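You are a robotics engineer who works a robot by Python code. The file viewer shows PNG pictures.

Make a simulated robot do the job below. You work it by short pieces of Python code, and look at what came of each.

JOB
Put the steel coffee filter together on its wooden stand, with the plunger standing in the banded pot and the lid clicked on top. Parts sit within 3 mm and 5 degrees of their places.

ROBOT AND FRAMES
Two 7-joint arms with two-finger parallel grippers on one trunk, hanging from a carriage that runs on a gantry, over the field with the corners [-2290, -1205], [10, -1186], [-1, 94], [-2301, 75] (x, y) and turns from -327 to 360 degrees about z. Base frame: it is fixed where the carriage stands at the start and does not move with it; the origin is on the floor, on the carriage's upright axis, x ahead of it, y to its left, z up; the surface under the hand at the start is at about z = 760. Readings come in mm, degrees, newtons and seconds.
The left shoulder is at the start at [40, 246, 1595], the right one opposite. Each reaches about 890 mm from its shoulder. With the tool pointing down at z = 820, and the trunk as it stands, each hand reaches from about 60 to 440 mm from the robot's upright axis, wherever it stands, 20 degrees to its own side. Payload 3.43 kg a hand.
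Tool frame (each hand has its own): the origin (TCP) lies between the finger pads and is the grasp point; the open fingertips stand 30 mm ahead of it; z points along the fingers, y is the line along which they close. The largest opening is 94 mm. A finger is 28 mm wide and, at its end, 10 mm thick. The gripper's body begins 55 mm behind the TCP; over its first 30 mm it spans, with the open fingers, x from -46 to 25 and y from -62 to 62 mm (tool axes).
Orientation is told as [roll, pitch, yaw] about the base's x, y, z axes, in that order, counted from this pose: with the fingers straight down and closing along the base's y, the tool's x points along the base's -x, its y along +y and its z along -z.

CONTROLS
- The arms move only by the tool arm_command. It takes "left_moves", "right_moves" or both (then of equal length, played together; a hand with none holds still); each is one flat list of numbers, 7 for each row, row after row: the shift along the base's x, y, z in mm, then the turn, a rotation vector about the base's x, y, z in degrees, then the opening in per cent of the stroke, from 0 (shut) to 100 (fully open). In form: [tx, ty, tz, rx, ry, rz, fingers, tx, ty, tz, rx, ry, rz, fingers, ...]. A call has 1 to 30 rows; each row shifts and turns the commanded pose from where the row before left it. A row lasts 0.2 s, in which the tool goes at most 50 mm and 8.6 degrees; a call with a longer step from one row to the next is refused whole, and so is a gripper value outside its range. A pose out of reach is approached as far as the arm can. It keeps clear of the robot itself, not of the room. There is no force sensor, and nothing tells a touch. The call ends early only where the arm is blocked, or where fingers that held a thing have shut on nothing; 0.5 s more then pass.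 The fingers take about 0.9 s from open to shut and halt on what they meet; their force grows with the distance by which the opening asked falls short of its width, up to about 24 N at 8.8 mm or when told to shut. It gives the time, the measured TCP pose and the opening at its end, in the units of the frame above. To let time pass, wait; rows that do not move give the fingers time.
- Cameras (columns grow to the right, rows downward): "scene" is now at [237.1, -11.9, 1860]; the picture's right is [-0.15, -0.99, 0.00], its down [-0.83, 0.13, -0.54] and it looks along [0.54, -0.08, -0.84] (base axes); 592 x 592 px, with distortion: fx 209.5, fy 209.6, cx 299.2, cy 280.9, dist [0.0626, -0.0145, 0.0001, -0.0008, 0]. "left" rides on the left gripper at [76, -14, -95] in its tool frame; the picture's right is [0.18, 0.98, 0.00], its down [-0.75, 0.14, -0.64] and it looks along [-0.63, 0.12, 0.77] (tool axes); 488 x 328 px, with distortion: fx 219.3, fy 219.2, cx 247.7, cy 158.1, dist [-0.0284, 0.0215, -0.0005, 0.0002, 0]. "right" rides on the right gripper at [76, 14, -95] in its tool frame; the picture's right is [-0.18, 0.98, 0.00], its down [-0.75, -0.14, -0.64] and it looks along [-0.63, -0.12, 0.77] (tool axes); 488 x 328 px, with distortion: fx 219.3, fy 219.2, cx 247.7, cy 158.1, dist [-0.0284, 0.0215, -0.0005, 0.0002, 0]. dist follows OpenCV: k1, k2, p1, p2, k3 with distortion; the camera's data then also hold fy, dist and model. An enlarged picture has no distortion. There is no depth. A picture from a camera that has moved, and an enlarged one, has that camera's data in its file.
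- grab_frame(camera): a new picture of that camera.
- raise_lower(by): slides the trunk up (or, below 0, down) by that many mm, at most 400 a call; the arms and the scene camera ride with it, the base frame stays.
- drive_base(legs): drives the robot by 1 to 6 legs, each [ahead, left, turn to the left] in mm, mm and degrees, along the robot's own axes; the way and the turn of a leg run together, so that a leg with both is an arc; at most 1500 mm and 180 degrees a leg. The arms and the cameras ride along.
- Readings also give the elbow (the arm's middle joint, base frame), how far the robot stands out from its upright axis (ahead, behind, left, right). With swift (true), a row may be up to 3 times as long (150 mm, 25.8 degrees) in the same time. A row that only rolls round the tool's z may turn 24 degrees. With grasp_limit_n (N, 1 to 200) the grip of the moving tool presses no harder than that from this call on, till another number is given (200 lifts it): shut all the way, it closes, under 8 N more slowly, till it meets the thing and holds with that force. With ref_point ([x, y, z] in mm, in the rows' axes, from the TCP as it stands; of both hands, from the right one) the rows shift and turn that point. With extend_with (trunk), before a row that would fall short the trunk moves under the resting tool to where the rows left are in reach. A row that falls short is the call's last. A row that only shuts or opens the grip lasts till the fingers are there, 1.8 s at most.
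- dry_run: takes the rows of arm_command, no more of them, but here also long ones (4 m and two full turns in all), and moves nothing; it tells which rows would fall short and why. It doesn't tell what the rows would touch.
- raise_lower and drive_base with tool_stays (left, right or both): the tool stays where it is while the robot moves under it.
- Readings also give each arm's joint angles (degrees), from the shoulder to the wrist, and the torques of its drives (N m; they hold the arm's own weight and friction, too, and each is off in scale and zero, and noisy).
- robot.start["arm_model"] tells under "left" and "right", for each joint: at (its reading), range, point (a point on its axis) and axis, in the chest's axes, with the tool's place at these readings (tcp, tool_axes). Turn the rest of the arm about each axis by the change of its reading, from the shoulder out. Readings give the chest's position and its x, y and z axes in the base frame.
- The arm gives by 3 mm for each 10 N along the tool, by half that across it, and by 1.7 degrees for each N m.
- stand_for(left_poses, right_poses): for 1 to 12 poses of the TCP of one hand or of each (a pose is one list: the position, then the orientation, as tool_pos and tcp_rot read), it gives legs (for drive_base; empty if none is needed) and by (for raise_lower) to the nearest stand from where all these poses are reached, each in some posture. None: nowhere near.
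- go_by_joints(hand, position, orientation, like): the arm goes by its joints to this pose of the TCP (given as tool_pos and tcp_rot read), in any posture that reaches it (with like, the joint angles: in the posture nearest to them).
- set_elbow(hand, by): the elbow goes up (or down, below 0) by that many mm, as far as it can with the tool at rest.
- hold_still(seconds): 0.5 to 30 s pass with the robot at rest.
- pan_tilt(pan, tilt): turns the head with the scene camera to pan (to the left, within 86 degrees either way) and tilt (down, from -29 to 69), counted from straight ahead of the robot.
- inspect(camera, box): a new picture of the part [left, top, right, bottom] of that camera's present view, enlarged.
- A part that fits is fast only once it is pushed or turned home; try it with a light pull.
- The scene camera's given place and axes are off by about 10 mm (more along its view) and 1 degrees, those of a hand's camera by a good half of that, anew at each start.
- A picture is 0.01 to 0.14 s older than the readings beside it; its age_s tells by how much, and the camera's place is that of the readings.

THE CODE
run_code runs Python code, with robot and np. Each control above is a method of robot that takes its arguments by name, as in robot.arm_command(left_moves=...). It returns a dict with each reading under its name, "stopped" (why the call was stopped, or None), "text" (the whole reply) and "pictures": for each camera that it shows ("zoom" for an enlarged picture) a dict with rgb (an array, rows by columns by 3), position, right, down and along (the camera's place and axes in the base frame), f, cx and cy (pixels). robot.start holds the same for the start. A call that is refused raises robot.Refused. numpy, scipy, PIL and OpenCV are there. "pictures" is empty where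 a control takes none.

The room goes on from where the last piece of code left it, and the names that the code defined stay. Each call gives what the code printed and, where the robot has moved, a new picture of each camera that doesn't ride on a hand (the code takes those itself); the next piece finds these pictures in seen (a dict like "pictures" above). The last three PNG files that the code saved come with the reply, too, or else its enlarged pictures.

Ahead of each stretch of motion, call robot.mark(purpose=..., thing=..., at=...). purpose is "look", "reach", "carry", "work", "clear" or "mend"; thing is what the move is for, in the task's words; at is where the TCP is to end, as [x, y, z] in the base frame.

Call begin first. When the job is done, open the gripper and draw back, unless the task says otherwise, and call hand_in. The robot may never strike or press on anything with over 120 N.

Request:
begin()

```text
The code runs in /workdir/runs/start0.
clock: 0.0
left_tool_pos: [505.7, 268.0, 1106.9]
left_tcp_rot: [0.0, 0.1, 0.0]
left_finger_gap: 94.0
left_joint angles: [12.5, 0.8, 1.8, 86.6, 2.7, -99.1, -4.6]
left_joint torques: [10.52, -0.44, -0.71, 5.13, 0.05, 0.03, 0.07]
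left_elbow: [146.8, 253.3, 1271.2]
right_tool_pos: [505.8, -187.3, 1009.3]
right_tcp_rot: [0.1, 0.0, -0.1]
right_finger_gap: 93.8
right_joint angles: [14.2, -3.1, -7.3, 68.6, 9.6, -83.0, -1.7]
right_joint torques: [15.04, -1.54, 0.05, 10.08, 0.0, 0.1, 0.1]
right_elbow: [151.1, -225.6, 1275.0]
trunk travel left (down, up): [-748.0, 33.0]
robot x, y, heading: [-1.4, 1.6, -0.1]
stands out: [551.0, 94.0, 330.0, 307.0]
chest position: [0.0, -0.1, 1596.0]
chest axes: [[1.0, 0.0, 0.0], [0.0, 1.0, 0.0], [0.0, 0.0, 1.0]]
head pan, tilt: [-8.7, 57.2]
at 0 s; pictures: scene
```

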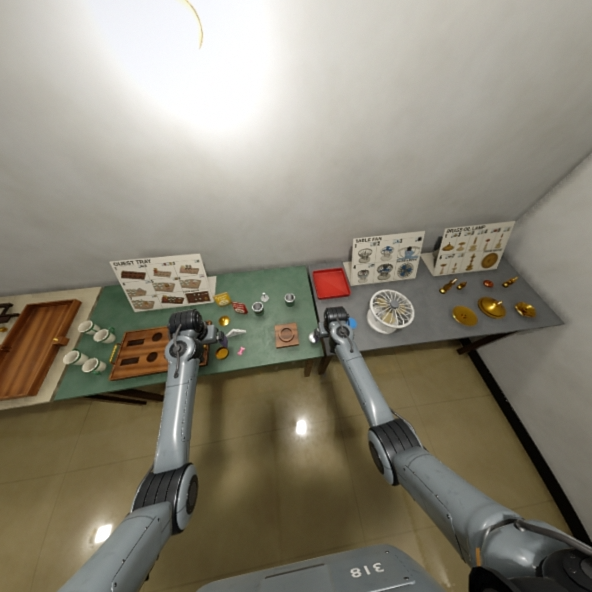

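```python
from PIL import Image
def save(p,name,scale=1):
    im=Image.fromarray(np.asarray(p['rgb']).astype(np.uint8))
    if scale!=1: im=im.resize((int(im.width*scale),int(im.height*scale)),Image.LANCZOS)
    im.save(name)
print(robot.start.keys())
print(robot.start['arm_model'])
r=robot.inspect(camera='scene',box=[200,260,330,390])
z0=r['pictures']['zoom']
print({k:v for k,v in z0.items() if k!='rgb'}, z0['rgb'].shape)
save(z0,'a.png')
print(r['text'])
for c in ['left','right']:
    p=robot.grab_frame(camera=c)['pictures'][c]
    save(p,c+'.png',2)
    print({k:v for k,v in p.items() if k!='rgb'})
```

```text
dict_keys(['stopped', 'text', 'clock', 'left_tool_pos', 'left_tcp_rot', 'left_finger_gap', 'left_joint angles', 'left_joint torques', 'left_elbow', 'right_tool_pos', 'right_tcp_rot', 'right_finger_gap', 'right_joint angles', 'right_joint torques', 'right_elbow', 'trunk travel left (down, up)', 'robot x, y, heading', 'stands out', 'chest position', 'chest axes', 'head pan, tilt', 'pictures', 'arm_model'])
{'left': {'at': [12.51, 0.83, 1.77, 86.55, 2.71, -99.1, -4.58], 'range': [[-66.0, 170.0], [-23.0, 147.0], [-147.0, 147.0], [2.0, 144.0], [-84.0, 84.0], [-115.0, 115.0], [-172.0, 172.0]], 'point': [[40.0, 173.2, 0.0], [40.0, 246.2, 0.0], [62.0, 247.7, -99.2], [143.9, 252.1, -323.9], [428.2, 261.4, -310.1], [505.1, 267.6, -297.7], [505.1, 267.6, -352.7]], 'axis': [[0.0, -1.0, 0.0], [0.9762, 0.0, 0.2167], [-0.2166, -0.0145, 0.9761], [0.0332, -0.9994, -0.0075], [-0.1576, -0.0126, 0.9874], [0.0799, -0.9968, 0.0], [0.0001, 0.0, 1.0]], 'slides': [False, False, False, False, False, False, False], 'tcp': [505.1, 267.6, -487.7], 'tool_axes': [[-1.0, -0.0001, 0.0001], [-0.0001, 1.0, 0.0], [-0.0001, 0.0, -1.0]]}, 'right': {'at': [14.2, -3.09, -7.31, 68.59, 9.61, -82.97, -1.7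], 'range': [[-66.0, 170.0], [-23.0, 147.0], [-147.0, 147.0], [2.0, 144.0], [-84.0, 84.0], [-115.0, 115.0], [-172.0, 172.0]], 'point': [[40.0, -173.2, 0.0], [40.0, -246.2, 0.0], [64.9, -240.7, -98.4], [153.0, -223.9, -320.1], [427.4, -184.7, -385.3], [504.9, -187.0, -394.9], [504.9, -187.0, -449.9]], 'axis': [[0.0, -1.0, 0.0], [-0.9695, 0.0, -0.2452], [0.2449, 0.054, -0.9681], [0.1365, -0.9904, -0.0207], [-0.1224, 0.0039, -0.9925], [-0.0296, -0.9996, -0.0003], [-0.0001, 0.0003, -1.0]], 'slides': [False, False, False, False, False, False, False], 'tcp': [504.9, -187.0, -584.9], 'tool_axes': [[-1.0, -0.0001, 0.0001], [-0.0001, 1.0, 0.0003], [-0.0001, 0.0003, -1.0]]}}
{'position': array([ 237.1,  -11.9, 1860. ]), 'right': array([-0.1521, -0.9884,  0.    ]), 'down': array([-0.8306,  0.1278, -0.5421]), 'along': array([ 0.5358, -0.0824, -0.8403]), 'f': 965.0, 'cx': 450.2, 'cy': 96.8, 'age_s': 0.037} (592, 592, 3)
4.61 times; it has an f, cx and cy of its own
{'position': array([ 429.7,  253. , 1202.1]), 'right': array([-1.829e-01,  9.831e-01, -1.000e-04]), 'down': array([0.7539, 0.1403, 0.6418]), 'along': array([ 0.631 ,  0.1172, -0.7668]), 'f': 219.3, 'cx': 247.7, 'cy': 158.1, 'fy': 219.2, 'dist': array([-0.0284,  0.0215, -0.0005,  0.0002,  0.    ]), 'model': 'radial', 'age_s': 0.035}
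{'position': array([ 427.6, -172.1, 1105.8]), 'right': array([ 1.828e-01,  9.831e-01, -7.000e-04]), 'down': array([ 0.7544, -0.1398,  0.6414]), 'along': array([ 0.6305, -0.1178, -0.7673]), 'f': 219.3, 'cx': 247.7, 'cy': 158.1, 'fy': 219.2, 'dist': array([-0.0284,  0.0215, -0.0005,  0.0002,  0.    ]), 'model': 'radial', 'age_s': 0.021}
at 0 s; pictures: a.png, left.png, right.png
```

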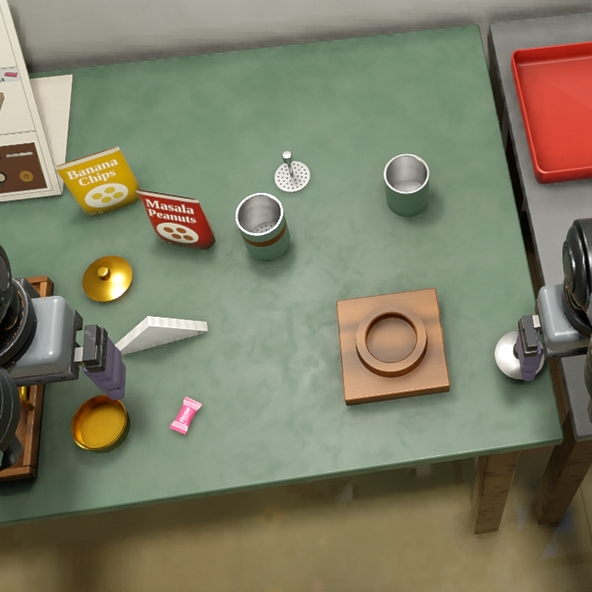

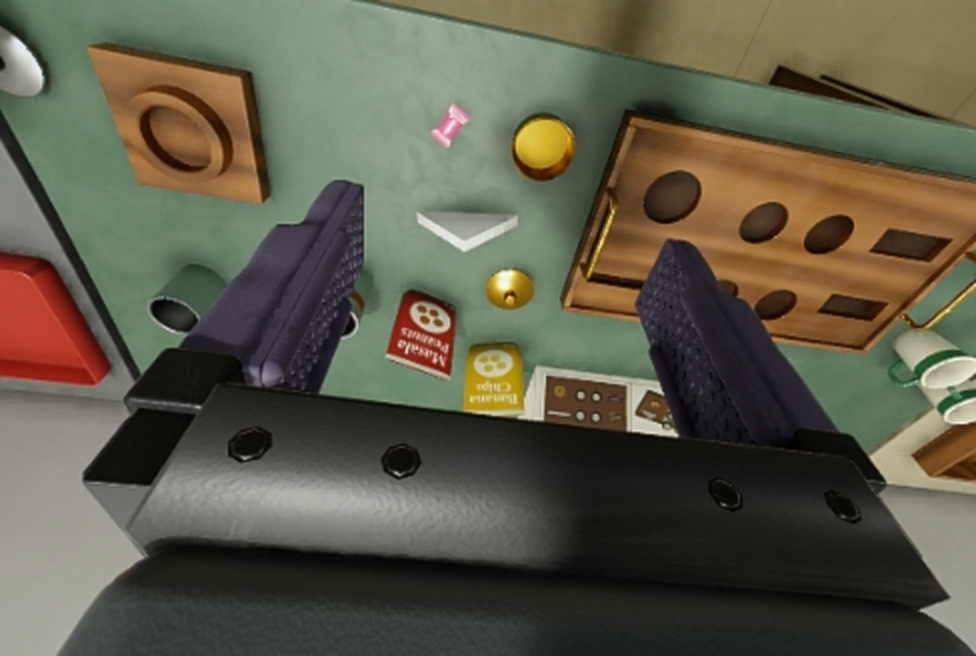

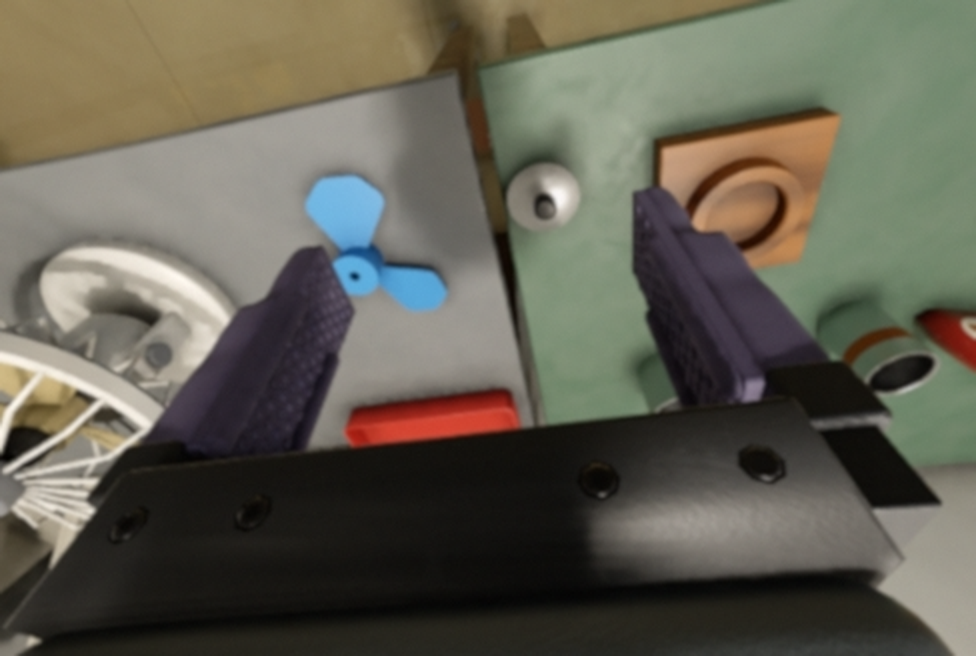

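```python
def zoom(cam,box,name=None,scale=1):
    r=robot.inspect(camera=cam,box=box); z=r['pictures']['zoom']
    if name: save(z,name,scale)
    return z
zA=zoom('scene',[245,285,305,325],'a.png',2)
zB=zoom('scene',[268,315,328,355],'b.png',2)
for z in (zA,zB): print({k:v for k,v in z.items() if k!='rgb'}, z['rgb'].shape)
```

```text
{'position': array([ 237.1,  -11.9, 1860. ]), 'right': array([-0.1521, -0.9884,  0.    ]), 'down': array([-0.8306,  0.1278, -0.5421]), 'along': array([ 0.5358, -0.0824, -0.8403]), 'f': 2077.7, 'cx': 534.6, 'cy': 57.7, 'age_s': 0.037} (592, 592, 3)
{'position': array([ 237.1,  -11.9, 1860. ]), 'right': array([-0.1521, -0.9884,  0.    ]), 'down': array([-0.8306,  0.1278, -0.5421]), 'along': array([ 0.5358, -0.0824, -0.8403]), 'f': 2071.9, 'cx': 307.5, 'cy': -235.6, 'age_s': 0.037} (592, 592, 3)
at 0 s; pictures: a.png, b.png
```

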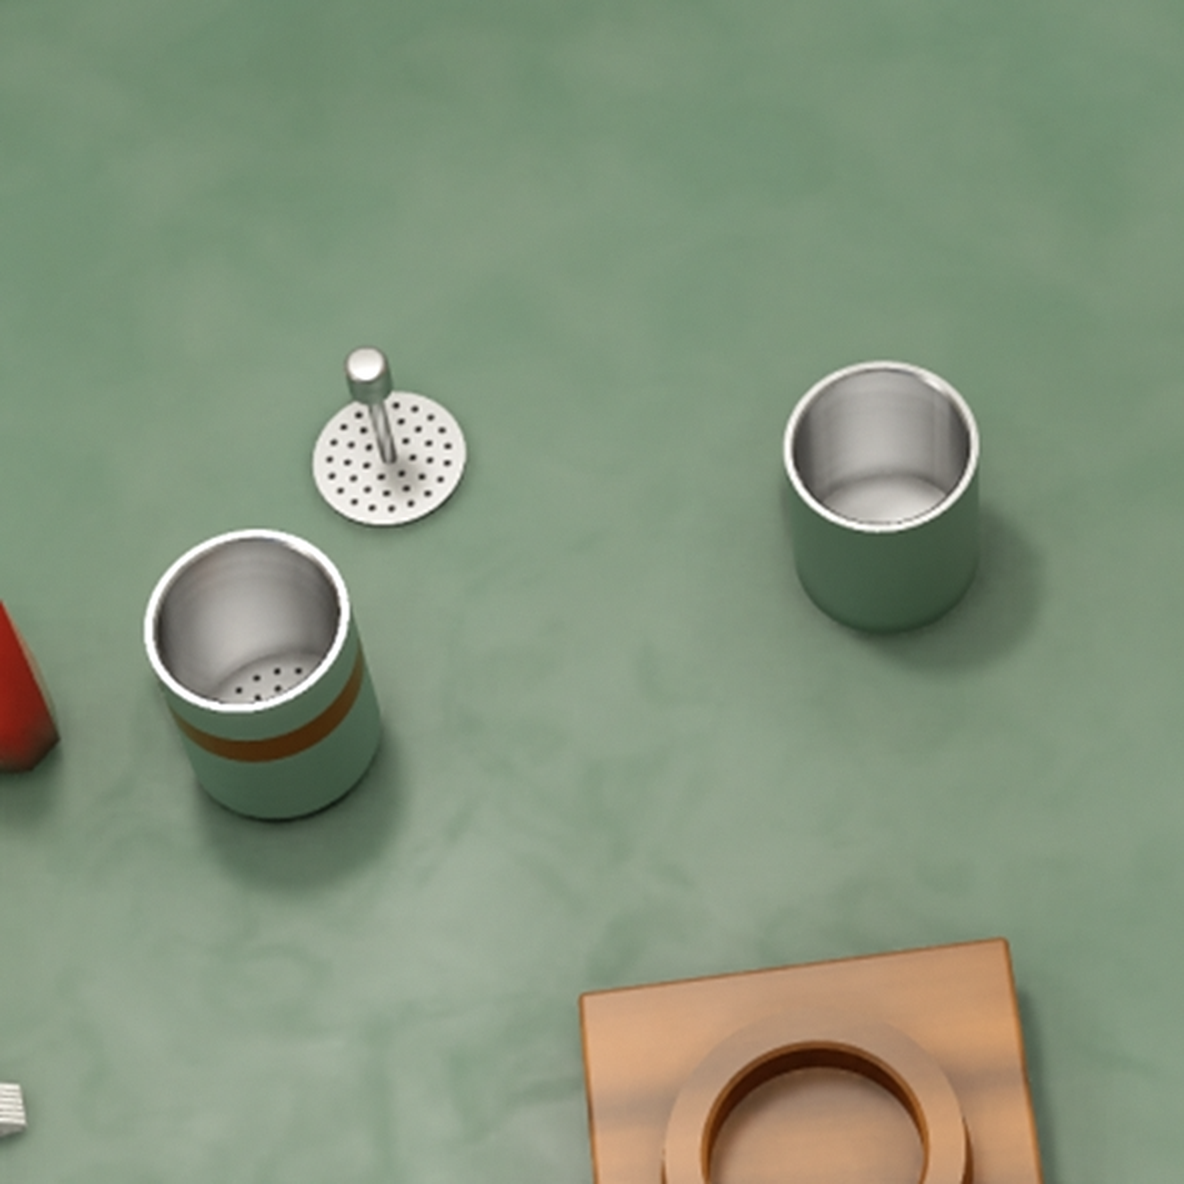

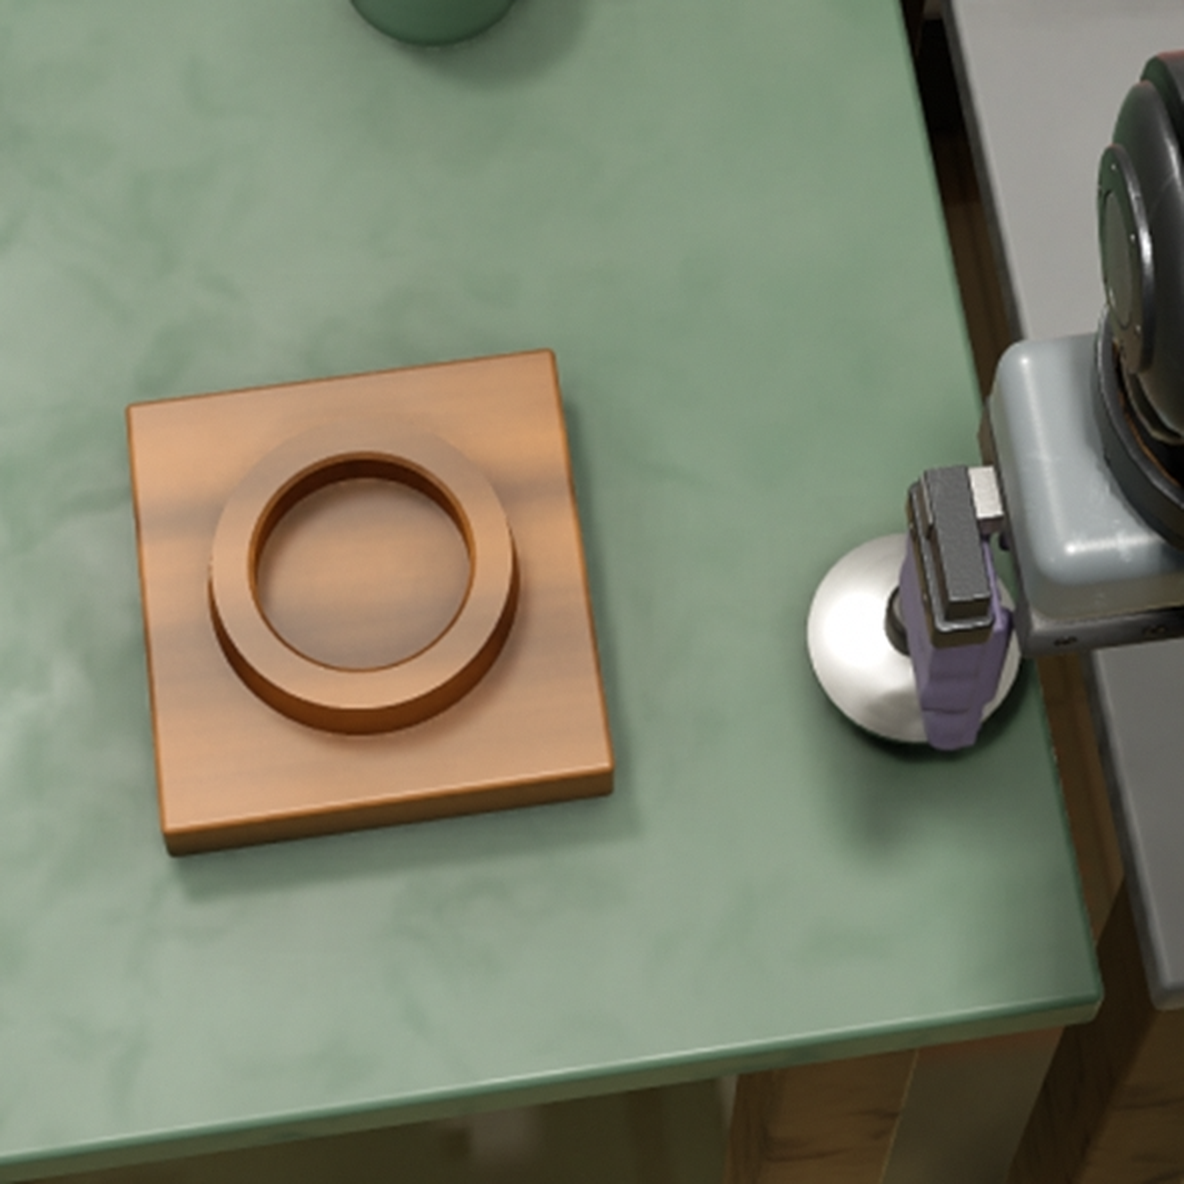

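```python
import cv2
def ray(p,u,v):
    if 'dist' in p and p['dist'] is not None:
        K=np.array([[p['f'],0,p['cx']],[0,p.get('fy',p['f']),p['cy']],[0,0,1]])
        x,y=cv2.undistortPoints(np.array([[[u,v]]],float),K,np.array(p['dist'],float))[0,0]
    else:
        x=(u-p['cx'])/p['f']; y=(v-p['cy'])/p['f']
    d=np.array(p['along'])+x*np.array(p['right'])+y*np.array(p['down'])
    return np.array(p['position'],float),d/np.linalg.norm(d)
def onz(p,u,v,z):
    o,d=ray(p,u,v); return o+d*(z-o[2])/d[2]
def proj(p,P):
    P=np.atleast_2d(np.array(P,float))-np.array(p['position'])
    c=np.stack([P@np.array(p['right']),P@np.array(p['down']),P@np.array(p['along'])],1)
    if 'dist' in p and p['dist'] is not None:
        K=np.array([[p['f'],0,p['cx']],[0,p.get('fy',p['f']),p['cy']],[0,0,1]])
        return cv2.projectPoints(c,np.zeros(3),np.zeros(3),K,np.array(p['dist'],float))[0][:,0]
    return np.stack([p['cx']+p['f']*c[:,0]/c[:,2],p['cy']+p['f']*c[:,1]/c[:,2]],1)
np.set_printoptions(precision=1,suppress=True)
def o2(p,u,v,z): return onz(p,u/2-.25,v/2-.25,z)
print('plunger disc',o2(zA,390,458,762),o2(zA,313,462,762),o2(zA,467,454,762))
for h in (800,810,820,830): print(h,'plunger top',o2(zA,367,363,h),'plain',o2(zA,881,447,h),o2(zA,783,447,h),o2(zA,979,447,h),'band',o2(zA,248,621,h),o2(zA,145,628,h),o2(zA,351,613,h))
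print('plain front bottom',o2(zA,885,631,760),'band front bottom',o2(zA,280,821,760))
for h in (775,780,785,790): print(h,'stand',o2(zB,362,560,h),o2(zB,249,565,h),o2(zB,476,556,h))
print('stand corners',[o2(zB,*c,775) for c in [(127,407),(552,349),(613,767),(164,832)]], o2(zB,170,857,760),o2(zB,612,794,760))
print('lid',o2(zB,914,638,770))
a=zoom('right',[240,60,320,130],'a.png',1.5)
b=zoom('right',[320,40,480,210],'b.png',1.5)
c=zoom('left',[30,10,200,180],'c.png',1.5)
zr_lid0,zr_st0,zl0=a,b,c
```

```text
plunger disc [847.9  99.5 762. ] [850.1 122.3 762. ] [845.8  76.7 762. ]
800 plunger top [859.3 100.3 800. ] plain [808.8 -44.7 800. ] [813.1 -16.7 800. ] [804.5 -72.7 800. ] band [780.9 138.5 800. ] [783.1 167.2 800. ] [779.  109.7 800. ]
810 plunger top [853.4  99.2 810. ] plain [803.4 -44.4 810. ] [807.7 -16.7 810. ] [799.2 -72.1 810. ] band [775.8 137.1 810. ] [778.  165.5 810. ] [773.9 108.6 810. ]
820 plunger top [847.5  98.2 820. ] plain [798.  -44.1 820. ] [802.3 -16.6 820. ] [793.8 -71.5 820. ] band [770.7 135.7 820. ] [772.8 163.9 820. ] [768.8 107.4 820. ]
830 plunger top [841.7  97.1 830. ] plain [792.6 -43.8 830. ] [796.8 -16.6 830. ] [788.5 -70.9 830. ] band [765.5 134.3 830. ] [767.7 162.2 830. ] [763.7 106.3 830. ]
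plain front bottom [769.9 -39.3 760. ] band front bottom [737.1 138.1 760. ]
775 stand [613.7  -0.9 775. ] [617.   29.2 775. ] [610.2 -31.3 775. ]
780 stand [612.  -1. 780.] [615.2  29.  780. ] [608.5 -31.2 780. ]
785 stand [610.3  -1.  785. ] [613.5  28.8 785. ] [606.7 -31.2 785. ]
790 stand [608.5  -1.1 790. ] [611.7  28.6 790. ] [605.  -31.1 790. ]
stand corners [array([666.3,  57.6, 775. ]), array([665.2, -60. , 775. ]), array([548.7, -59.1, 775. ]), array([549.8,  58.4, 775. ])] [547.4  58.4 760. ] [546.  -58.4 760. ]
lid [ 571.9 -144.   770. ]
at 0 s; pictures: a.png, b.png, c.png
```

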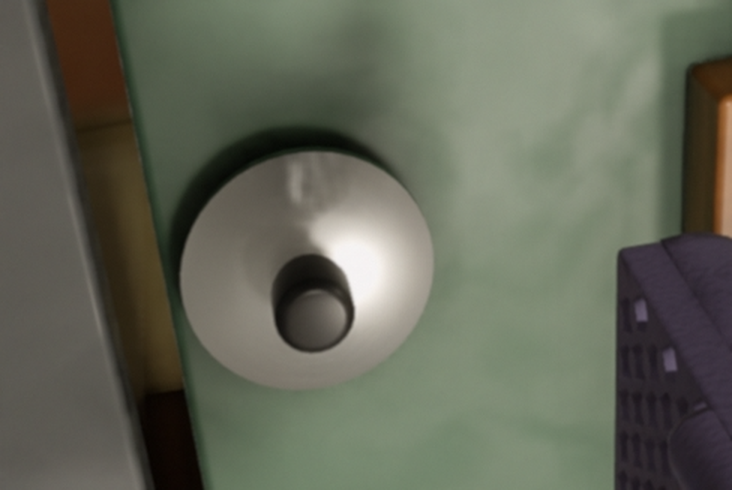

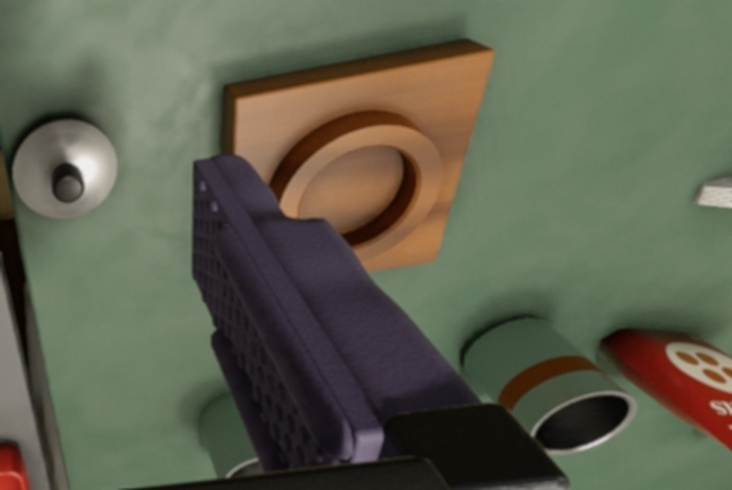

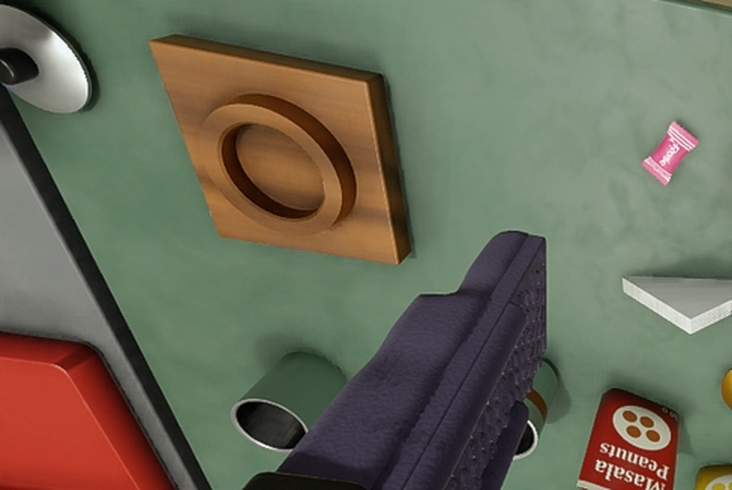

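```python
def tri(obs):
    A=np.zeros((3,3));b=np.zeros(3);R=[]
    for p,u,v in obs:
        o,d=ray(p,u,v);M=np.eye(3)-np.outer(d,d);A+=M;b+=M@o;R.append((o,M))
    X=np.linalg.solve(A,b)
    return X,np.array([np.linalg.norm(M@(X-o)) for o,M in R])
def s(p,u,v,k): return (p,(u+.5)/k-.5,(v+.5)/k-.5)
print(tri([s(zB,613,767,2),s(zr_st0,234,98,1.5),s(zl0,149,41,1.5)]))
print(tri([s(zB,164,832,2),s(zr_st0,494,51,1.5),s(zl0,370,84,1.5)]))
print(tri([s(zB,127,407,2),s(zr_st0,436,261,1.5),s(zl0,398,264,1.5)]))
print('band rim',tri([s(zA,248,621,2),s(zr_st0,583,421,1.5)]))
print('plain rim',tri([s(zA,881,447,2),s(zl0,272,424,1.5)]))
poses=[[798,-44,812,0,0,0],[766,135,820,0,0,0],[848,99,835,0,0,0],[572,-144,800,0,0,0],[610,0,825,0,0,0],[610,0,990,0,0,0]]
for k in ('left_poses','right_poses'):
    try:
        r=robot.stand_for(**{k:poses}); print(k,r['text'])
    except Exception as e: print(e)
S=robot.start['pictures']['scene']
print('fan',onz(S,392,308,950),onz(S,370,305,950),onz(S,385,322,770))
print('packet',o2(zA,60,740,760),o2(zA,30,770,760), onz(z0,198,199,830),onz(z0,138,190,830),onz(z0,160,243,760))
```

```text
(array([552.9, -67.1, 779. ]), array([9.6, 8.3, 2.5]))
(array([553.5,  53.6, 778.3]), array([6.4, 6. , 2.2]))
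(array([669.2,  52.8, 784.4]), array([7.6, 8.5, 1.2]))
band rim (array([764.3, 129.1, 843. ]), array([6., 6.]))
plain rim (array([795.9, -42.7, 828.6]), array([2.5, 2.5]))
left_poses legs: [[0.0, 0.0, -60.0]]
by: -500.0
right_poses legs: [[-0.6, 68.8, 0.0], [0.0, 0.0, 60.0]]
by: -500.0
fan [ 600.3 -511.1  950. ] [ 630.4 -414.9  950. ] [ 598.2 -540.   770. ]
packet [771.8 199.3 760. ] [763.7 208.  760. ] [796.5 205.5 830. ] [819.6 276.2 830. ] [780.5 267.4 760. ]
at 0 s; pictures: scene
```

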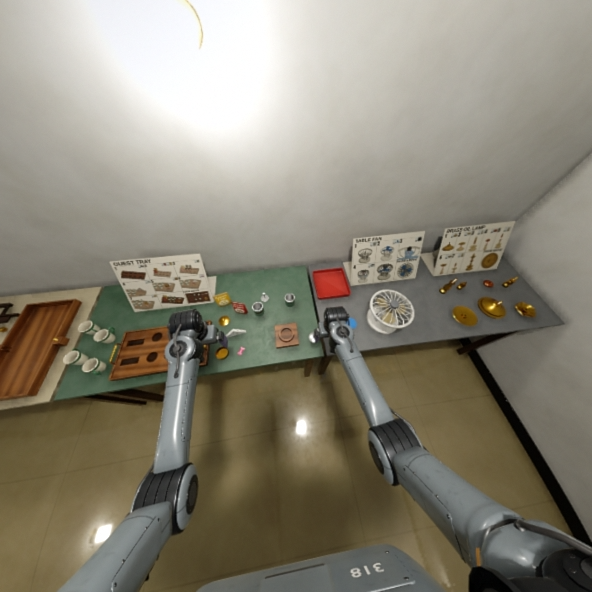

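```python
from scipy.spatial.transform import Rotation as Rot
from scipy.optimize import least_squares, minimize
AM=robot.start['arm_model']
def fk(h,q):
    m=AM[h];R=np.eye(3);t=np.zeros(3);pts=[]
    for i in range(7):
        a=np.array(m['axis'][i]);a=a/np.linalg.norm(a);p=np.array(m['point'][i])
        pts.append(R@p+t)
        Ri=Rot.from_rotvec(a*np.radians(q[i]-m['at'][i])).as_matrix()
        t=R@(p-Ri@p)+t;R=R@Ri
    return R@np.array(m['tcp'])+t,R@np.array(m['tool_axes']).T,np.array(pts)
R0=np.diag([-1.,1,-1])
def Rtool(rpy): return Rot.from_euler('xyz',rpy,degrees=True).as_matrix()@R0
def ik(h,pos,rpy,base,q0=None):
    bx,by,hd,cz=base;Rb=Rot.from_euler('z',hd,degrees=True).as_matrix()
    P=Rb.T@(np.array(pos)-[bx,by,cz]);RR=Rb.T@Rtool(rpy)
    rg=np.array(AM[h]['range']);mid=rg.mean(1);hw=(rg[:,1]-rg[:,0])/2
    def f(q):
        p,R,_=fk(h,q)
        return np.r_[p-P,300*Rot.from_matrix(R@RR.T).as_rotvec(),2*((q-mid)/hw)**3]
    r=least_squares(f,q0 if q0 is not None else [20,40,0,70,0,-80,0],bounds=(rg[:,0],rg[:,1]),max_nfev=60)
    q=r.x;return q,np.linalg.norm(r.fun[:6]),np.minimum(q-rg[:,0],rg[:,1]-q).min(),Rb@fk(h,q)[2][3]+[bx,by,cz]
P=[[798,-44,812],[798,-44,880],[766,135,820],[848,99,835],[840,99,870],[572,-144,800],[610,0,825],[610,0,930],[610,0,1000]]
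for h,base in [('left',(0,0,-65,1346)),('left',(0,0,-65,1296)),('right',(0,60,65,1296))]:
    print(h,base)
    for p in P:
        q,e,m,el=ik(h,p,[0,0,0],base);print(p,q,round(e,1),round(m),el)
```

```text
left (0, 0, -65, 1346)
[798, -44, 812] [ 32.3  26.2  50.4  38.7  41.  -74.8 -29.5] 0.0 37 [ 468.7  -16.8 1108.7]
[798, -44, 880] [ 25.1  26.6  41.2  55.7  41.9 -92.2 -24.6] 0.0 23 [ 455.9    7.4 1090. ]
[766, 135, 820] [ 14.5  25.7  66.2  57.3  43.3 -85.1 -46.9] 0.0 30 [ 432.6   63.4 1065.6]
[848, 99, 835] [ 22.6  40.4  60.2  32.8   9.8 -77.9 -12.4] 0.0 31 [ 502.9   72.8 1130.1]
[840, 99, 870] [ 27.9  38.9  58.4  37.1  43.4 -80.9 -43.9] 0.0 34 [ 506.7   48.6 1135.6]
[572, -144, 800] [  1.1   2.   24.7  90.1  34.7 -92.3   5.5] 0.0 23 [ 277.3   46.6 1008.5]
[610, 0, 825] [ -4.1   1.9  44.1  97.5  35.5 -97.2 -14.3] 0.0 18 [ 269.1   83.1 1007.4]
[610, 0, 930] [  -5.2    4.7   47.   112.7   17.7 -113.5    2. ] 0.0 1 [ 281.8   97.4 1009.7]
[610, 0, 1000] [   0.2    0.3   54.6  120.2    0.  -115.    10.4] 38.4 0 [ 272.8   61.9 1007.4]
left (0, 0, -65, 1296)
[798, -44, 812] [ 27.6  26.2  43.1  50.9  45.  -87.5 -29. ] 0.0 28 [ 459.1   -3.1 1045.5]
[798, -44, 880] [  20.6   25.9   47.5   69.     4.9 -101.7    7.6] 0.0 13 [ 445.3   27.5 1027.7]
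[766, 135, 820] [  8.2  24.8  63.6  69.7  30.9 -96.4 -31.9] 0.0 19 [ 415.4   88.1 1005.2]
[848, 99, 835] [ 29.   40.5  56.7  36.2  43.6 -82.3 -43.6] 0.0 33 [ 513.3   50.  1094.1]
[840, 99, 870] [ 22.8  38.8  52.6  48.4  45.1 -93.5 -41.8] 0.0 22 [ 498.2   62.5 1074.4]
[572, -144, 800] [  -1.2    5.3   22.7   98.6   29.4 -100.9   13.4] 0.0 14 [288.2  66.4 959.2]
[610, 0, 825] [  -6.2    3.5   44.3  105.6   27.  -105.2   -5.2] 0.0 10 [272.7  98.4 958.7]
[610, 0, 930] [   0.2    0.3   54.6  118.2    0.  -115.    10.4] 25.2 0 [273.3  61.8 957.5]
[610, 0, 1000] [   0.3    0.4   54.6  124.8    0.  -115.    10.4] 71.2 0 [273.5  61.7 957.5]
right (0, 60, 65, 1296)
[798, -44, 812] [ 17.   30.1  58.7  55.7  42.9 -90.  -41.2] 0.0 25 [ 456.3   -1.1 1033.5]
[798, -44, 880] [  11.7   28.7   63.8   71.9    6.5 -102.8   -8.6] 0.0 12 [ 439.8  -22.4 1021.1]
[766, 135, 820] [ 20.8  21.7  38.9  64.1  35.9 -94.5 -14.4] 0.0 20 [ 425.5   51.1 1017. ]
[848, 99, 835] [ 38.2  34.9  42.9  33.5  38.  -81.3 -25.6] 0.0 31 [ 508.5   68.4 1101.5]
[840, 99, 870] [ 35.3  34.1  38.2  42.6  47.7 -90.2 -32.1] 0.0 25 [ 501.1   64.5 1090.3]
[572, -144, 800] [  -7.4   -3.1   74.9  104.6   33.6 -101.5  -42.9] 0.0 13 [235.5 -45.2 957.9]
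[610, 0, 825] [  -7.4    1.8   53.   106.6   27.6 -105.3  -14.5] 0.0 10 [262.  -45.5 958.6]
[610, 0, 930] [  -0.3   -0.6   63.8  119.3   -0.  -115.     1.2] 25.6 0 [267.4  -7.2 956.9]
[610, 0, 1000] [  -0.3   -0.7   63.8  126.1   -0.  -115.     1.2] 71.6 0 [267.   -7.1 956.9]
at 0 s; pictures: none, as the robot has not moved
```

```python
def mosaic(cam,box,k=3):
    W,H=(488,328) if cam!='scene' else (592,592)
    tw,th=W/k,H/k
    nx=max(1,int(np.ceil((box[2]-box[0]-tw)/(tw*0.88)))+1);ny=max(1,int(np.ceil((box[3]-box[1]-th)/(th*0.88)))+1)
    xs=np.linspace(box[0],box[2]-tw,nx) if nx>1 else [(box[0]+box[2]-tw)/2]
    ys=np.linspace(box[1],box[3]-th,ny) if ny>1 else [max(0,(box[1]+box[3]-th)/2)]
    T=[zoom(cam,[int(round(x)),int(round(y)),int(round(x+tw)),int(round(y+th))]) for y in ys for x in xs]
    f=T[0]['f']
    x0=min(-t['cx']/t['f'] for t in T);x1=max((W-1-t['cx'])/t['f'] for t in T)
    y0=min(-t['cy']/t['f'] for t in T);y1=max((H-1-t['cy'])/t['f'] for t in T)
    w,h=int((x1-x0)*f),int((y1-y0)*f);cx,cy=-x0*f,-y0*f
    acc=np.zeros((h,w,3));ws=np.zeros((h,w))
    wt=np.outer(np.minimum(np.minimum(np.arange(H),np.arange(H)[::-1]),25),np.minimum(np.minimum(np.arange(W),np.arange(W)[::-1]),25)).astype(np.float32)
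    for t in T:
        sc=f/t['f'];M=np.array([[sc,0,cx-sc*t['cx']],[0,sc,cy-sc*t['cy']]])
        ww=cv2.warpAffine(wt,M,(w,h));acc+=cv2.warpAffine(np.asarray(t['rgb']).astype(np.float32),M,(w,h),flags=cv2.INTER_CUBIC,borderMode=cv2.BORDER_REPLICATE)*ww[...,None];ws+=ww
    out={k_:np.mean([t[k_] for t in T],0) for k_ in ('position','right','down','along')}
    out.update(rgb=np.clip(acc/np.maximum(ws,1e-6)[...,None],0,255).astype(np.uint8),f=f,cx=cx,cy=cy)
    return out
V={}
V[0]=mosaic('left',[0,0,488,215],3);save(V[0],'a.png');print(V[0]['rgb'].shape,V[0]['position'])
for base in [(0,0,-70,1366),(0,0,-70,1346),(0,0,-70,1446)]:
    print(base)
    for p in P+[[505,268,1107]]:
        q,e,m,el=ik('left',p,[0,0,0],base);print(p,q,round(e,1),round(m),el)
print(ik('left',[505,268,1107],[0,0,0],(0,0,-70,1596)))
```

```text
(643, 1451, 3) [ 429.7  253.  1202.1]
(0, 0, -70, 1366)
[798, -44, 812] [ 14.1  37.2  50.   37.8 -38.5 -72.2  48.6] 0.0 36 [ 483.4   46.3 1123.2]
[798, -44, 880] [ 21.9  27.7  50.2  54.7  43.5 -89.2 -29. ] 0.0 26 [ 456.1  -10.7 1105.4]
[766, 135, 820] [ 13.1  27.7  76.9  53.1  43.4 -80.2 -51.3] 0.0 35 [ 442.8   42.5 1089.2]
[848, 99, 835] [ 15.1  44.3  68.7  27.6  -0.3 -74.   -4.7] 0.0 26 [ 510.7   69.9 1154.7]
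[840, 99, 870] [ 21.9  41.2  68.8  35.5  38.7 -78.3 -42.2] 0.0 34 [ 508.9   37.8 1151.4]
[572, -144, 800] [  0.3  -0.6  33.4  89.2  36.2 -88.9   0.4] 0.0 22 [ 267.3   25.3 1027.2]
[610, 0, 825] [ -3.3  -0.4  52.7  95.3  39.2 -93.8 -21.8] 0.0 21 [ 266.    54.9 1026.5]
[610, 0, 930] [  -7.4    2.5   53.5  111.7   21.6 -110.6   -3.5] 0.0 4 [ 273.8   83.9 1029.1]
[610, 0, 1000] [  -0.5   -0.9   62.7  119.7    0.  -115.     7.3] 25.7 0 [ 269.9   43.5 1026.7]
[505, 268, 1107] [   2.2   -5.9  110.6  135.2   -0.  -115.   -40.4] 96.3 0 [ 240.5   42.6 1025.8]
(0, 0, -70, 1346)
[798, -44, 812] [ 27.1  27.9  56.9  42.9  42.3 -76.8 -32.3] 0.0 38 [ 465.7  -28.5 1098.2]
[798, -44, 880] [ 19.1  27.9  48.9  59.9  38.8 -94.1 -23.1] 0.0 21 [ 452.2    1.1 1080. ]
[766, 135, 820] [ 10.6  26.9  74.1  58.   43.2 -85.4 -48.9] 0.0 30 [ 435.2   50.5 1063.9]
[848, 99, 835] [ 18.7  42.2  69.2  32.9  20.  -77.4 -24.2] 0.0 31 [ 508.2   52.1 1130.4]
[840, 99, 870] [ 22.   41.1  66.7  38.7  44.6 -81.6 -46.9] 0.0 33 [ 508.9   36.4 1131.5]
[572, -144, 800] [ -1.4   1.   31.2  92.8  36.7 -92.7   2.2] 0.0 22 [ 272.4   36.7 1007. ]
[610, 0, 825] [ -5.3   0.4  51.5  98.8  36.8 -97.3 -18. ] 0.0 18 [ 266.4   66.9 1007.1]
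[610, 0, 930] [  -6.8    2.9   54.7  114.1   18.2 -113.7   -1.2] 0.0 1 [ 277.9   81.7 1009.2]
[610, 0, 1000] [  -0.5   -1.    62.7  121.7    0.  -115.     7.3] 38.9 0 [ 269.3   43.6 1006.7]
[505, 268, 1107] [   2.2   -5.8  110.6  136.9   -0.  -115.   -40.4] 109.4 0 [ 241.1   43.1 1005.8]
(0, 0, -70, 1446)
[798, -44, 812] [ 26.9  38.9  51.   10.4  -0.  -55.6   9.3] 10.9 8 [ 507.3    3.7 1233.6]
[798, -44, 880] [ 15.2  34.5  52.1  38.3 -26.8 -73.3  36.6] 0.0 36 [ 474.7   36.7 1195.2]
[766, 135, 820] [  6.5  31.3  78.   36.    0.6 -67.9 -10.3] 0.0 34 [ 447.7   80.3 1174.9]
[848, 99, 835] [ 16.9  47.2  67.5  10.3  -0.  -57.1  -4.9] 30.7 8 [ 521.8   70.7 1249.6]
[840, 99, 870] [ 18.1  49.2  66.7  10.5  -0.  -61.4  -5. ] 7.4 8 [ 528.9   71.6 1260.2]
[572, -144, 800] [ -3.9  14.8  30.   70.3 -44.4 -68.6  82.3] 0.0 38 [ 342.4   77.  1121.4]
[610, 0, 825] [ -8.9   8.   58.6  77.6 -49.4 -74.4  60.1] 0.0 31 [ 302.   105.1 1115.7]
[610, 0, 930] [ -5.7   0.6  51.3  99.7  36.1 -98.2 -17. ] 0.0 17 [ 266.5   69.4 1107.2]
[610, 0, 1000] [  -7.7    2.3   52.9  110.4   23.4 -109.1   -4.8] 0.0 6 [ 272.2   84.4 1109. ]
[505, 268, 1107] [   2.1   -5.7  110.5  127.4   -0.  -115.   -40.4] 44.0 0 [ 241.5   43.6 1105.8]
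(array([  -5.5,   -8.8,   97.6,  108.7,   32. , -102.5,  -58.9]), np.float64(0.015819703401383892), np.float64(12.468176180295416), array([ 212.6,   73.8, 1258.4]))
at 0 s; pictures: a.png
```

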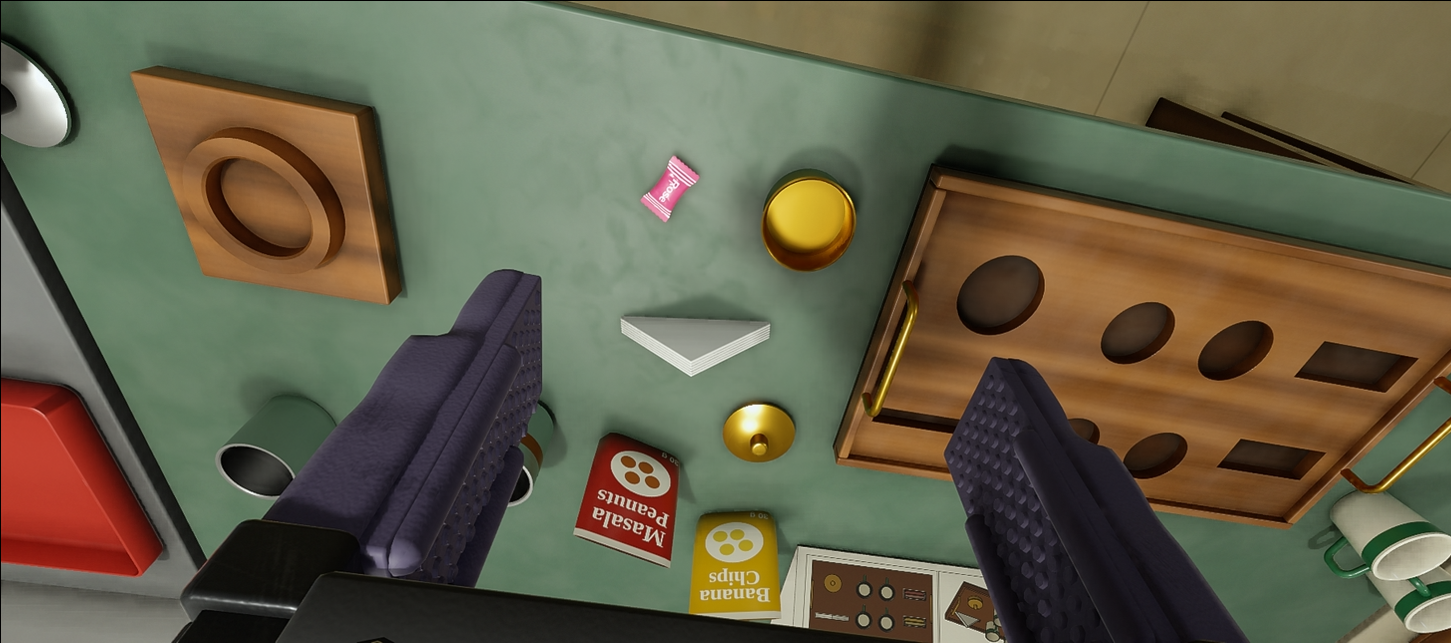

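```python
robot.mark(purpose='reach',thing='plain steel pot',at=[798,-44,812])
r=robot.drive_base(legs=[[0,0,-65]],tool_stays='left');print(r['text'])
r=robot.pan_tilt(pan=70,tilt=55);print(r['text'])
last=r
```

```text
clock: 1.9
left_tool_pos: [505.6, 267.3, 1108.7]
left_tcp_rot: [-0.3, 0.1, -0.2]
left_finger_gap: 94.0
left_joint angles: [5.5, 1.9, 12.8, 94.9, 4.1, -100.9, -7.3]
left_joint torques: [8.42, 1.75, -0.45, 5.56, -0.07, -0.07, 0.06]
left_elbow: [147.6, 243.9, 1261.0]
right_tool_pos: [465.6, -270.6, 1009.7]
right_tcp_rot: [0.1, 0.0, -9.8]
right_finger_gap: 93.8
right_joint angles: [14.2, -3.1, -7.3, 68.6, 9.6, -83.0, -1.7]
right_joint torques: [15.33, -1.26, -0.85, 9.77, 0.08, 0.07, 0.16]
right_elbow: [111.5, -248.3, 1277.4]
trunk travel left (down, up): [-748.0, 33.0]
robot x, y, heading: [-0.9, -3.1, -9.8]
stands out: [551.0, 94.0, 413.0, 307.0]
chest position: [-0.1, -0.1, 1596.0]
chest axes: [[0.9854, -0.1702, -0.0001], [0.1702, 0.9854, 0.0], [0.0001, 0.0, 1.0]]
head pan, tilt: [-8.8, 57.2]
cut short: leg 1
clock: 3.8
left_tool_pos: [505.5, 267.6, 1108.7]
left_tcp_rot: [-0.3, 0.2, -0.2]
left_finger_gap: 94.0
left_joint angles: [5.5, 1.9, 12.8, 94.9, 4.1, -100.9, -7.3]
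left_joint torques: [8.77, 1.87, -0.67, 5.34, 0.04, -0.01, 0.0]
left_elbow: [147.6, 243.9, 1261.0]
right_tool_pos: [465.9, -270.3, 1009.8]
right_tcp_rot: [0.0, 0.0, -9.8]
right_finger_gap: 93.8
right_joint angles: [14.2, -3.1, -7.3, 68.6, 9.6, -83.0, -1.7]
right_joint torques: [14.68, -1.63, 0.42, 9.73, 0.03, 0.11, 0.04]
right_elbow: [111.5, -248.3, 1277.4]
trunk travel left (down, up): [-748.0, 33.0]
robot x, y, heading: [-0.9, -3.1, -9.8]
stands out: [551.0, 94.0, 413.0, 307.0]
chest position: [0.0, -0.1, 1596.0]
chest axes: [[0.9855, -0.1697, 0.0], [0.1697, 0.9855, 0.0], [0.0, 0.0, 1.0]]
head pan, tilt: [70.0, 55.0]
at 4 s; pictures: scene
```

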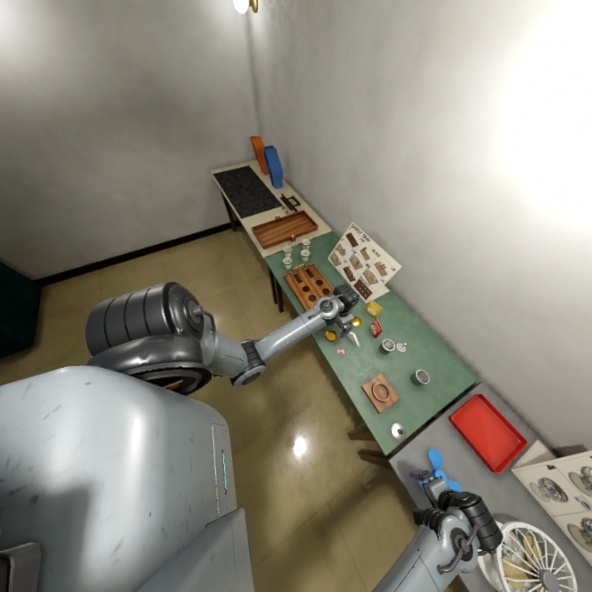

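```python
zL=zoom('scene',[370,402,425,457],'a.png',1.5)
zP=zoom('scene',[372,328,437,393],'b.png',2)
zF=zoom('scene',[400,420,572,592],'c.png',1.5)
S1=seen['scene'];print({k:v for k,v in S1.items() if k!='rgb'})
print('fan hub',tri([(S,392,308),(S1,549,581)]))
```

```text
{'position': array([ 197.8,   42.9, 1863. ]), 'right': array([ 0.9, -0.5,  0. ]), 'down': array([-0.4, -0.7, -0.6]), 'along': array([ 0.3,  0.5, -0.8]), 'f': 209.5, 'cx': 299.2, 'cy': 280.9, 'fy': 209.6, 'dist': array([ 0.1, -0. ,  0. , -0. ,  0. ]), 'model': 'radial', 'age_s': 0.032}
fan hub (array([ 466.3, -334.9, 1274.7]), array([4.8, 4.8]))
at 4 s; pictures: a.png, b.png, c.png
```

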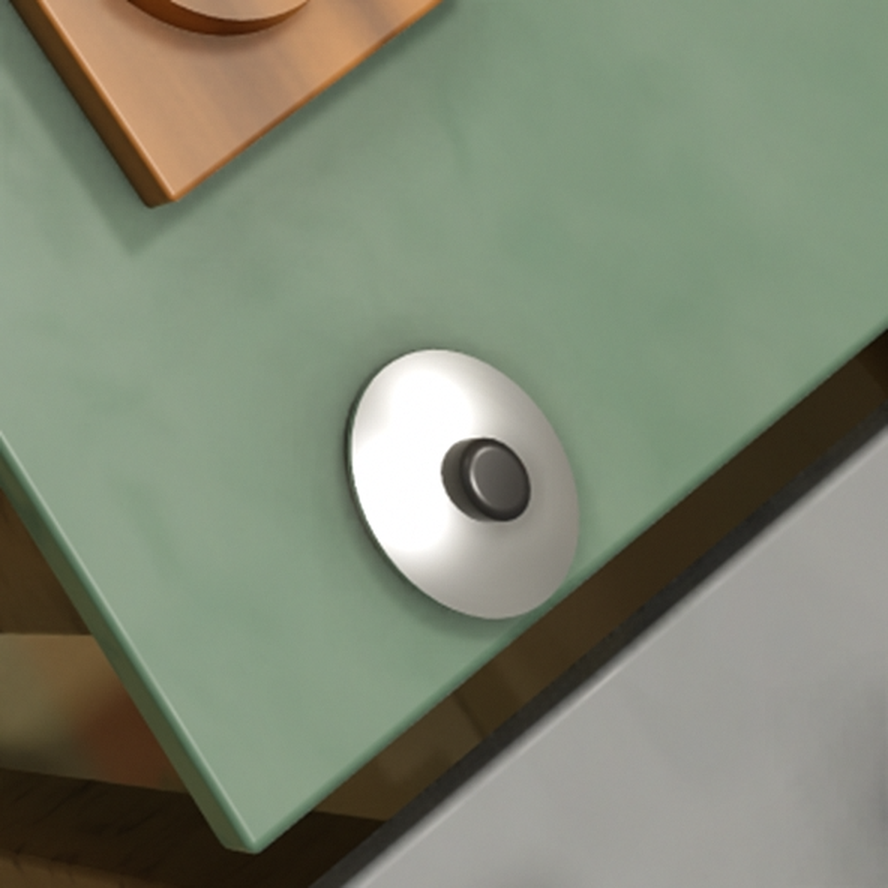

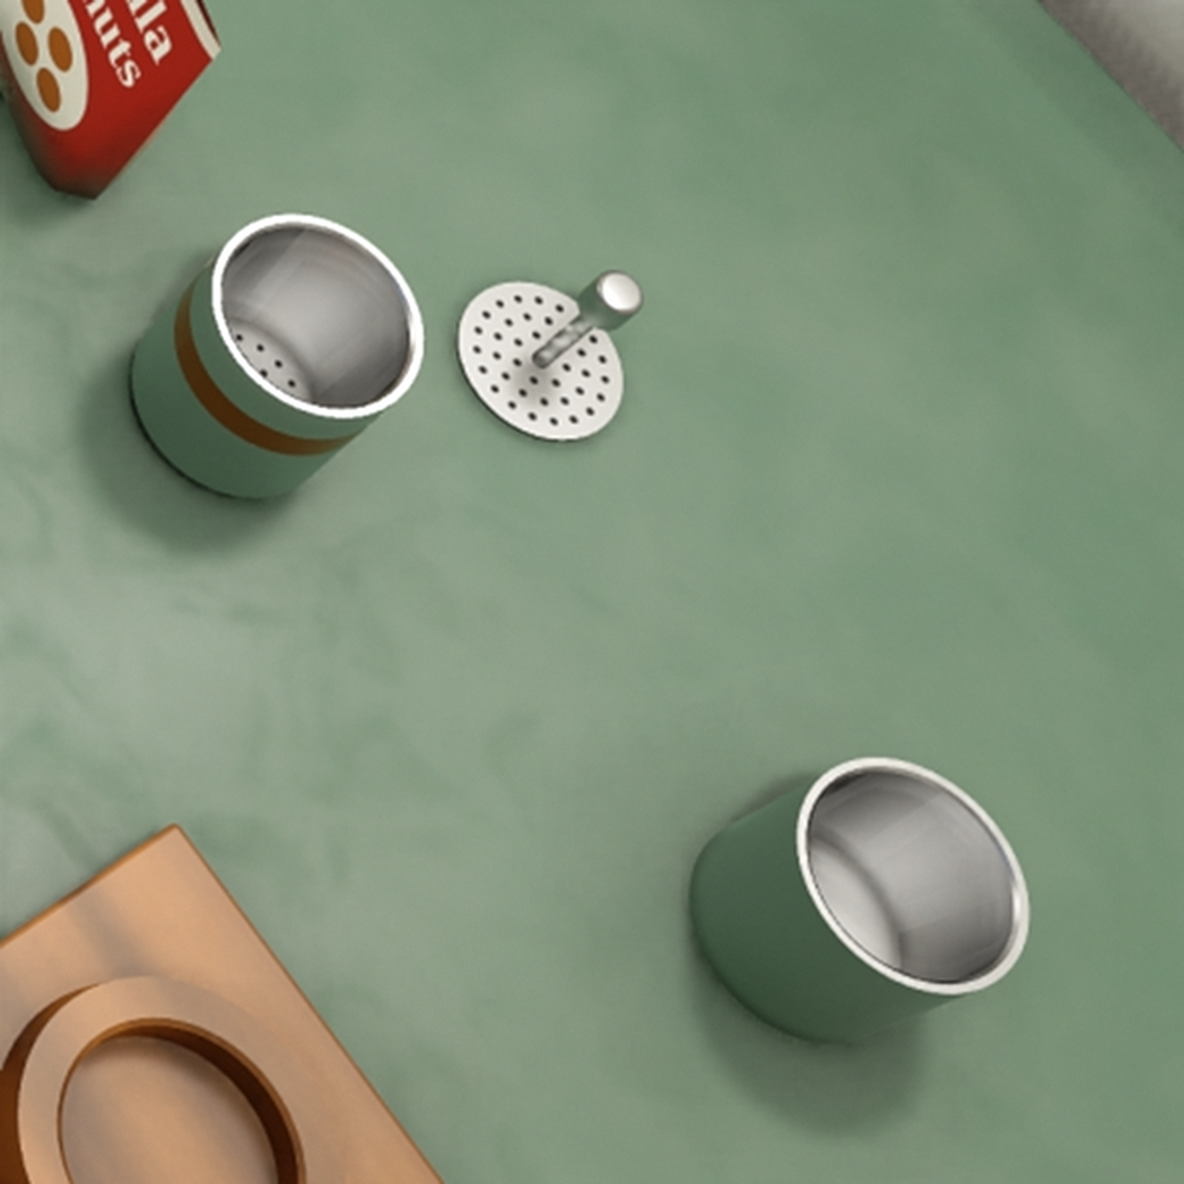

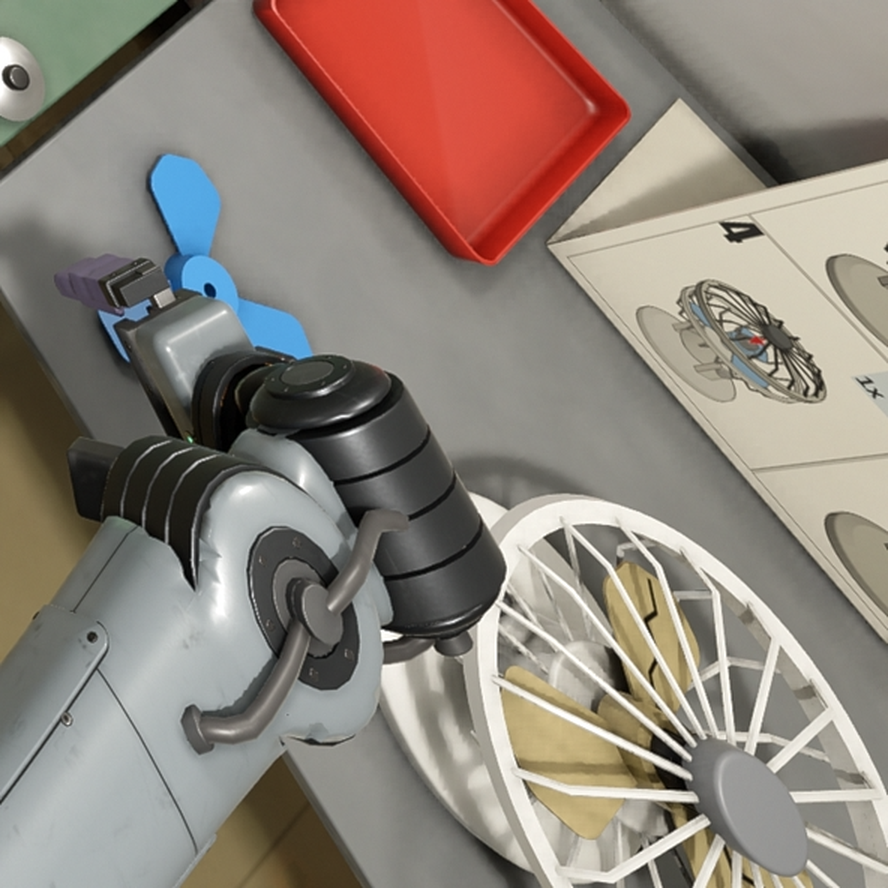

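```python
pr0=p if isinstance(p,dict) else None
pr1=robot.grab_frame(camera='right')['pictures']['right'];save(pr1,'a.png',2);print(pr1['position'])
```

```text
[ 393.1 -243.8 1103.9]
at 4 s; pictures: a.png
```

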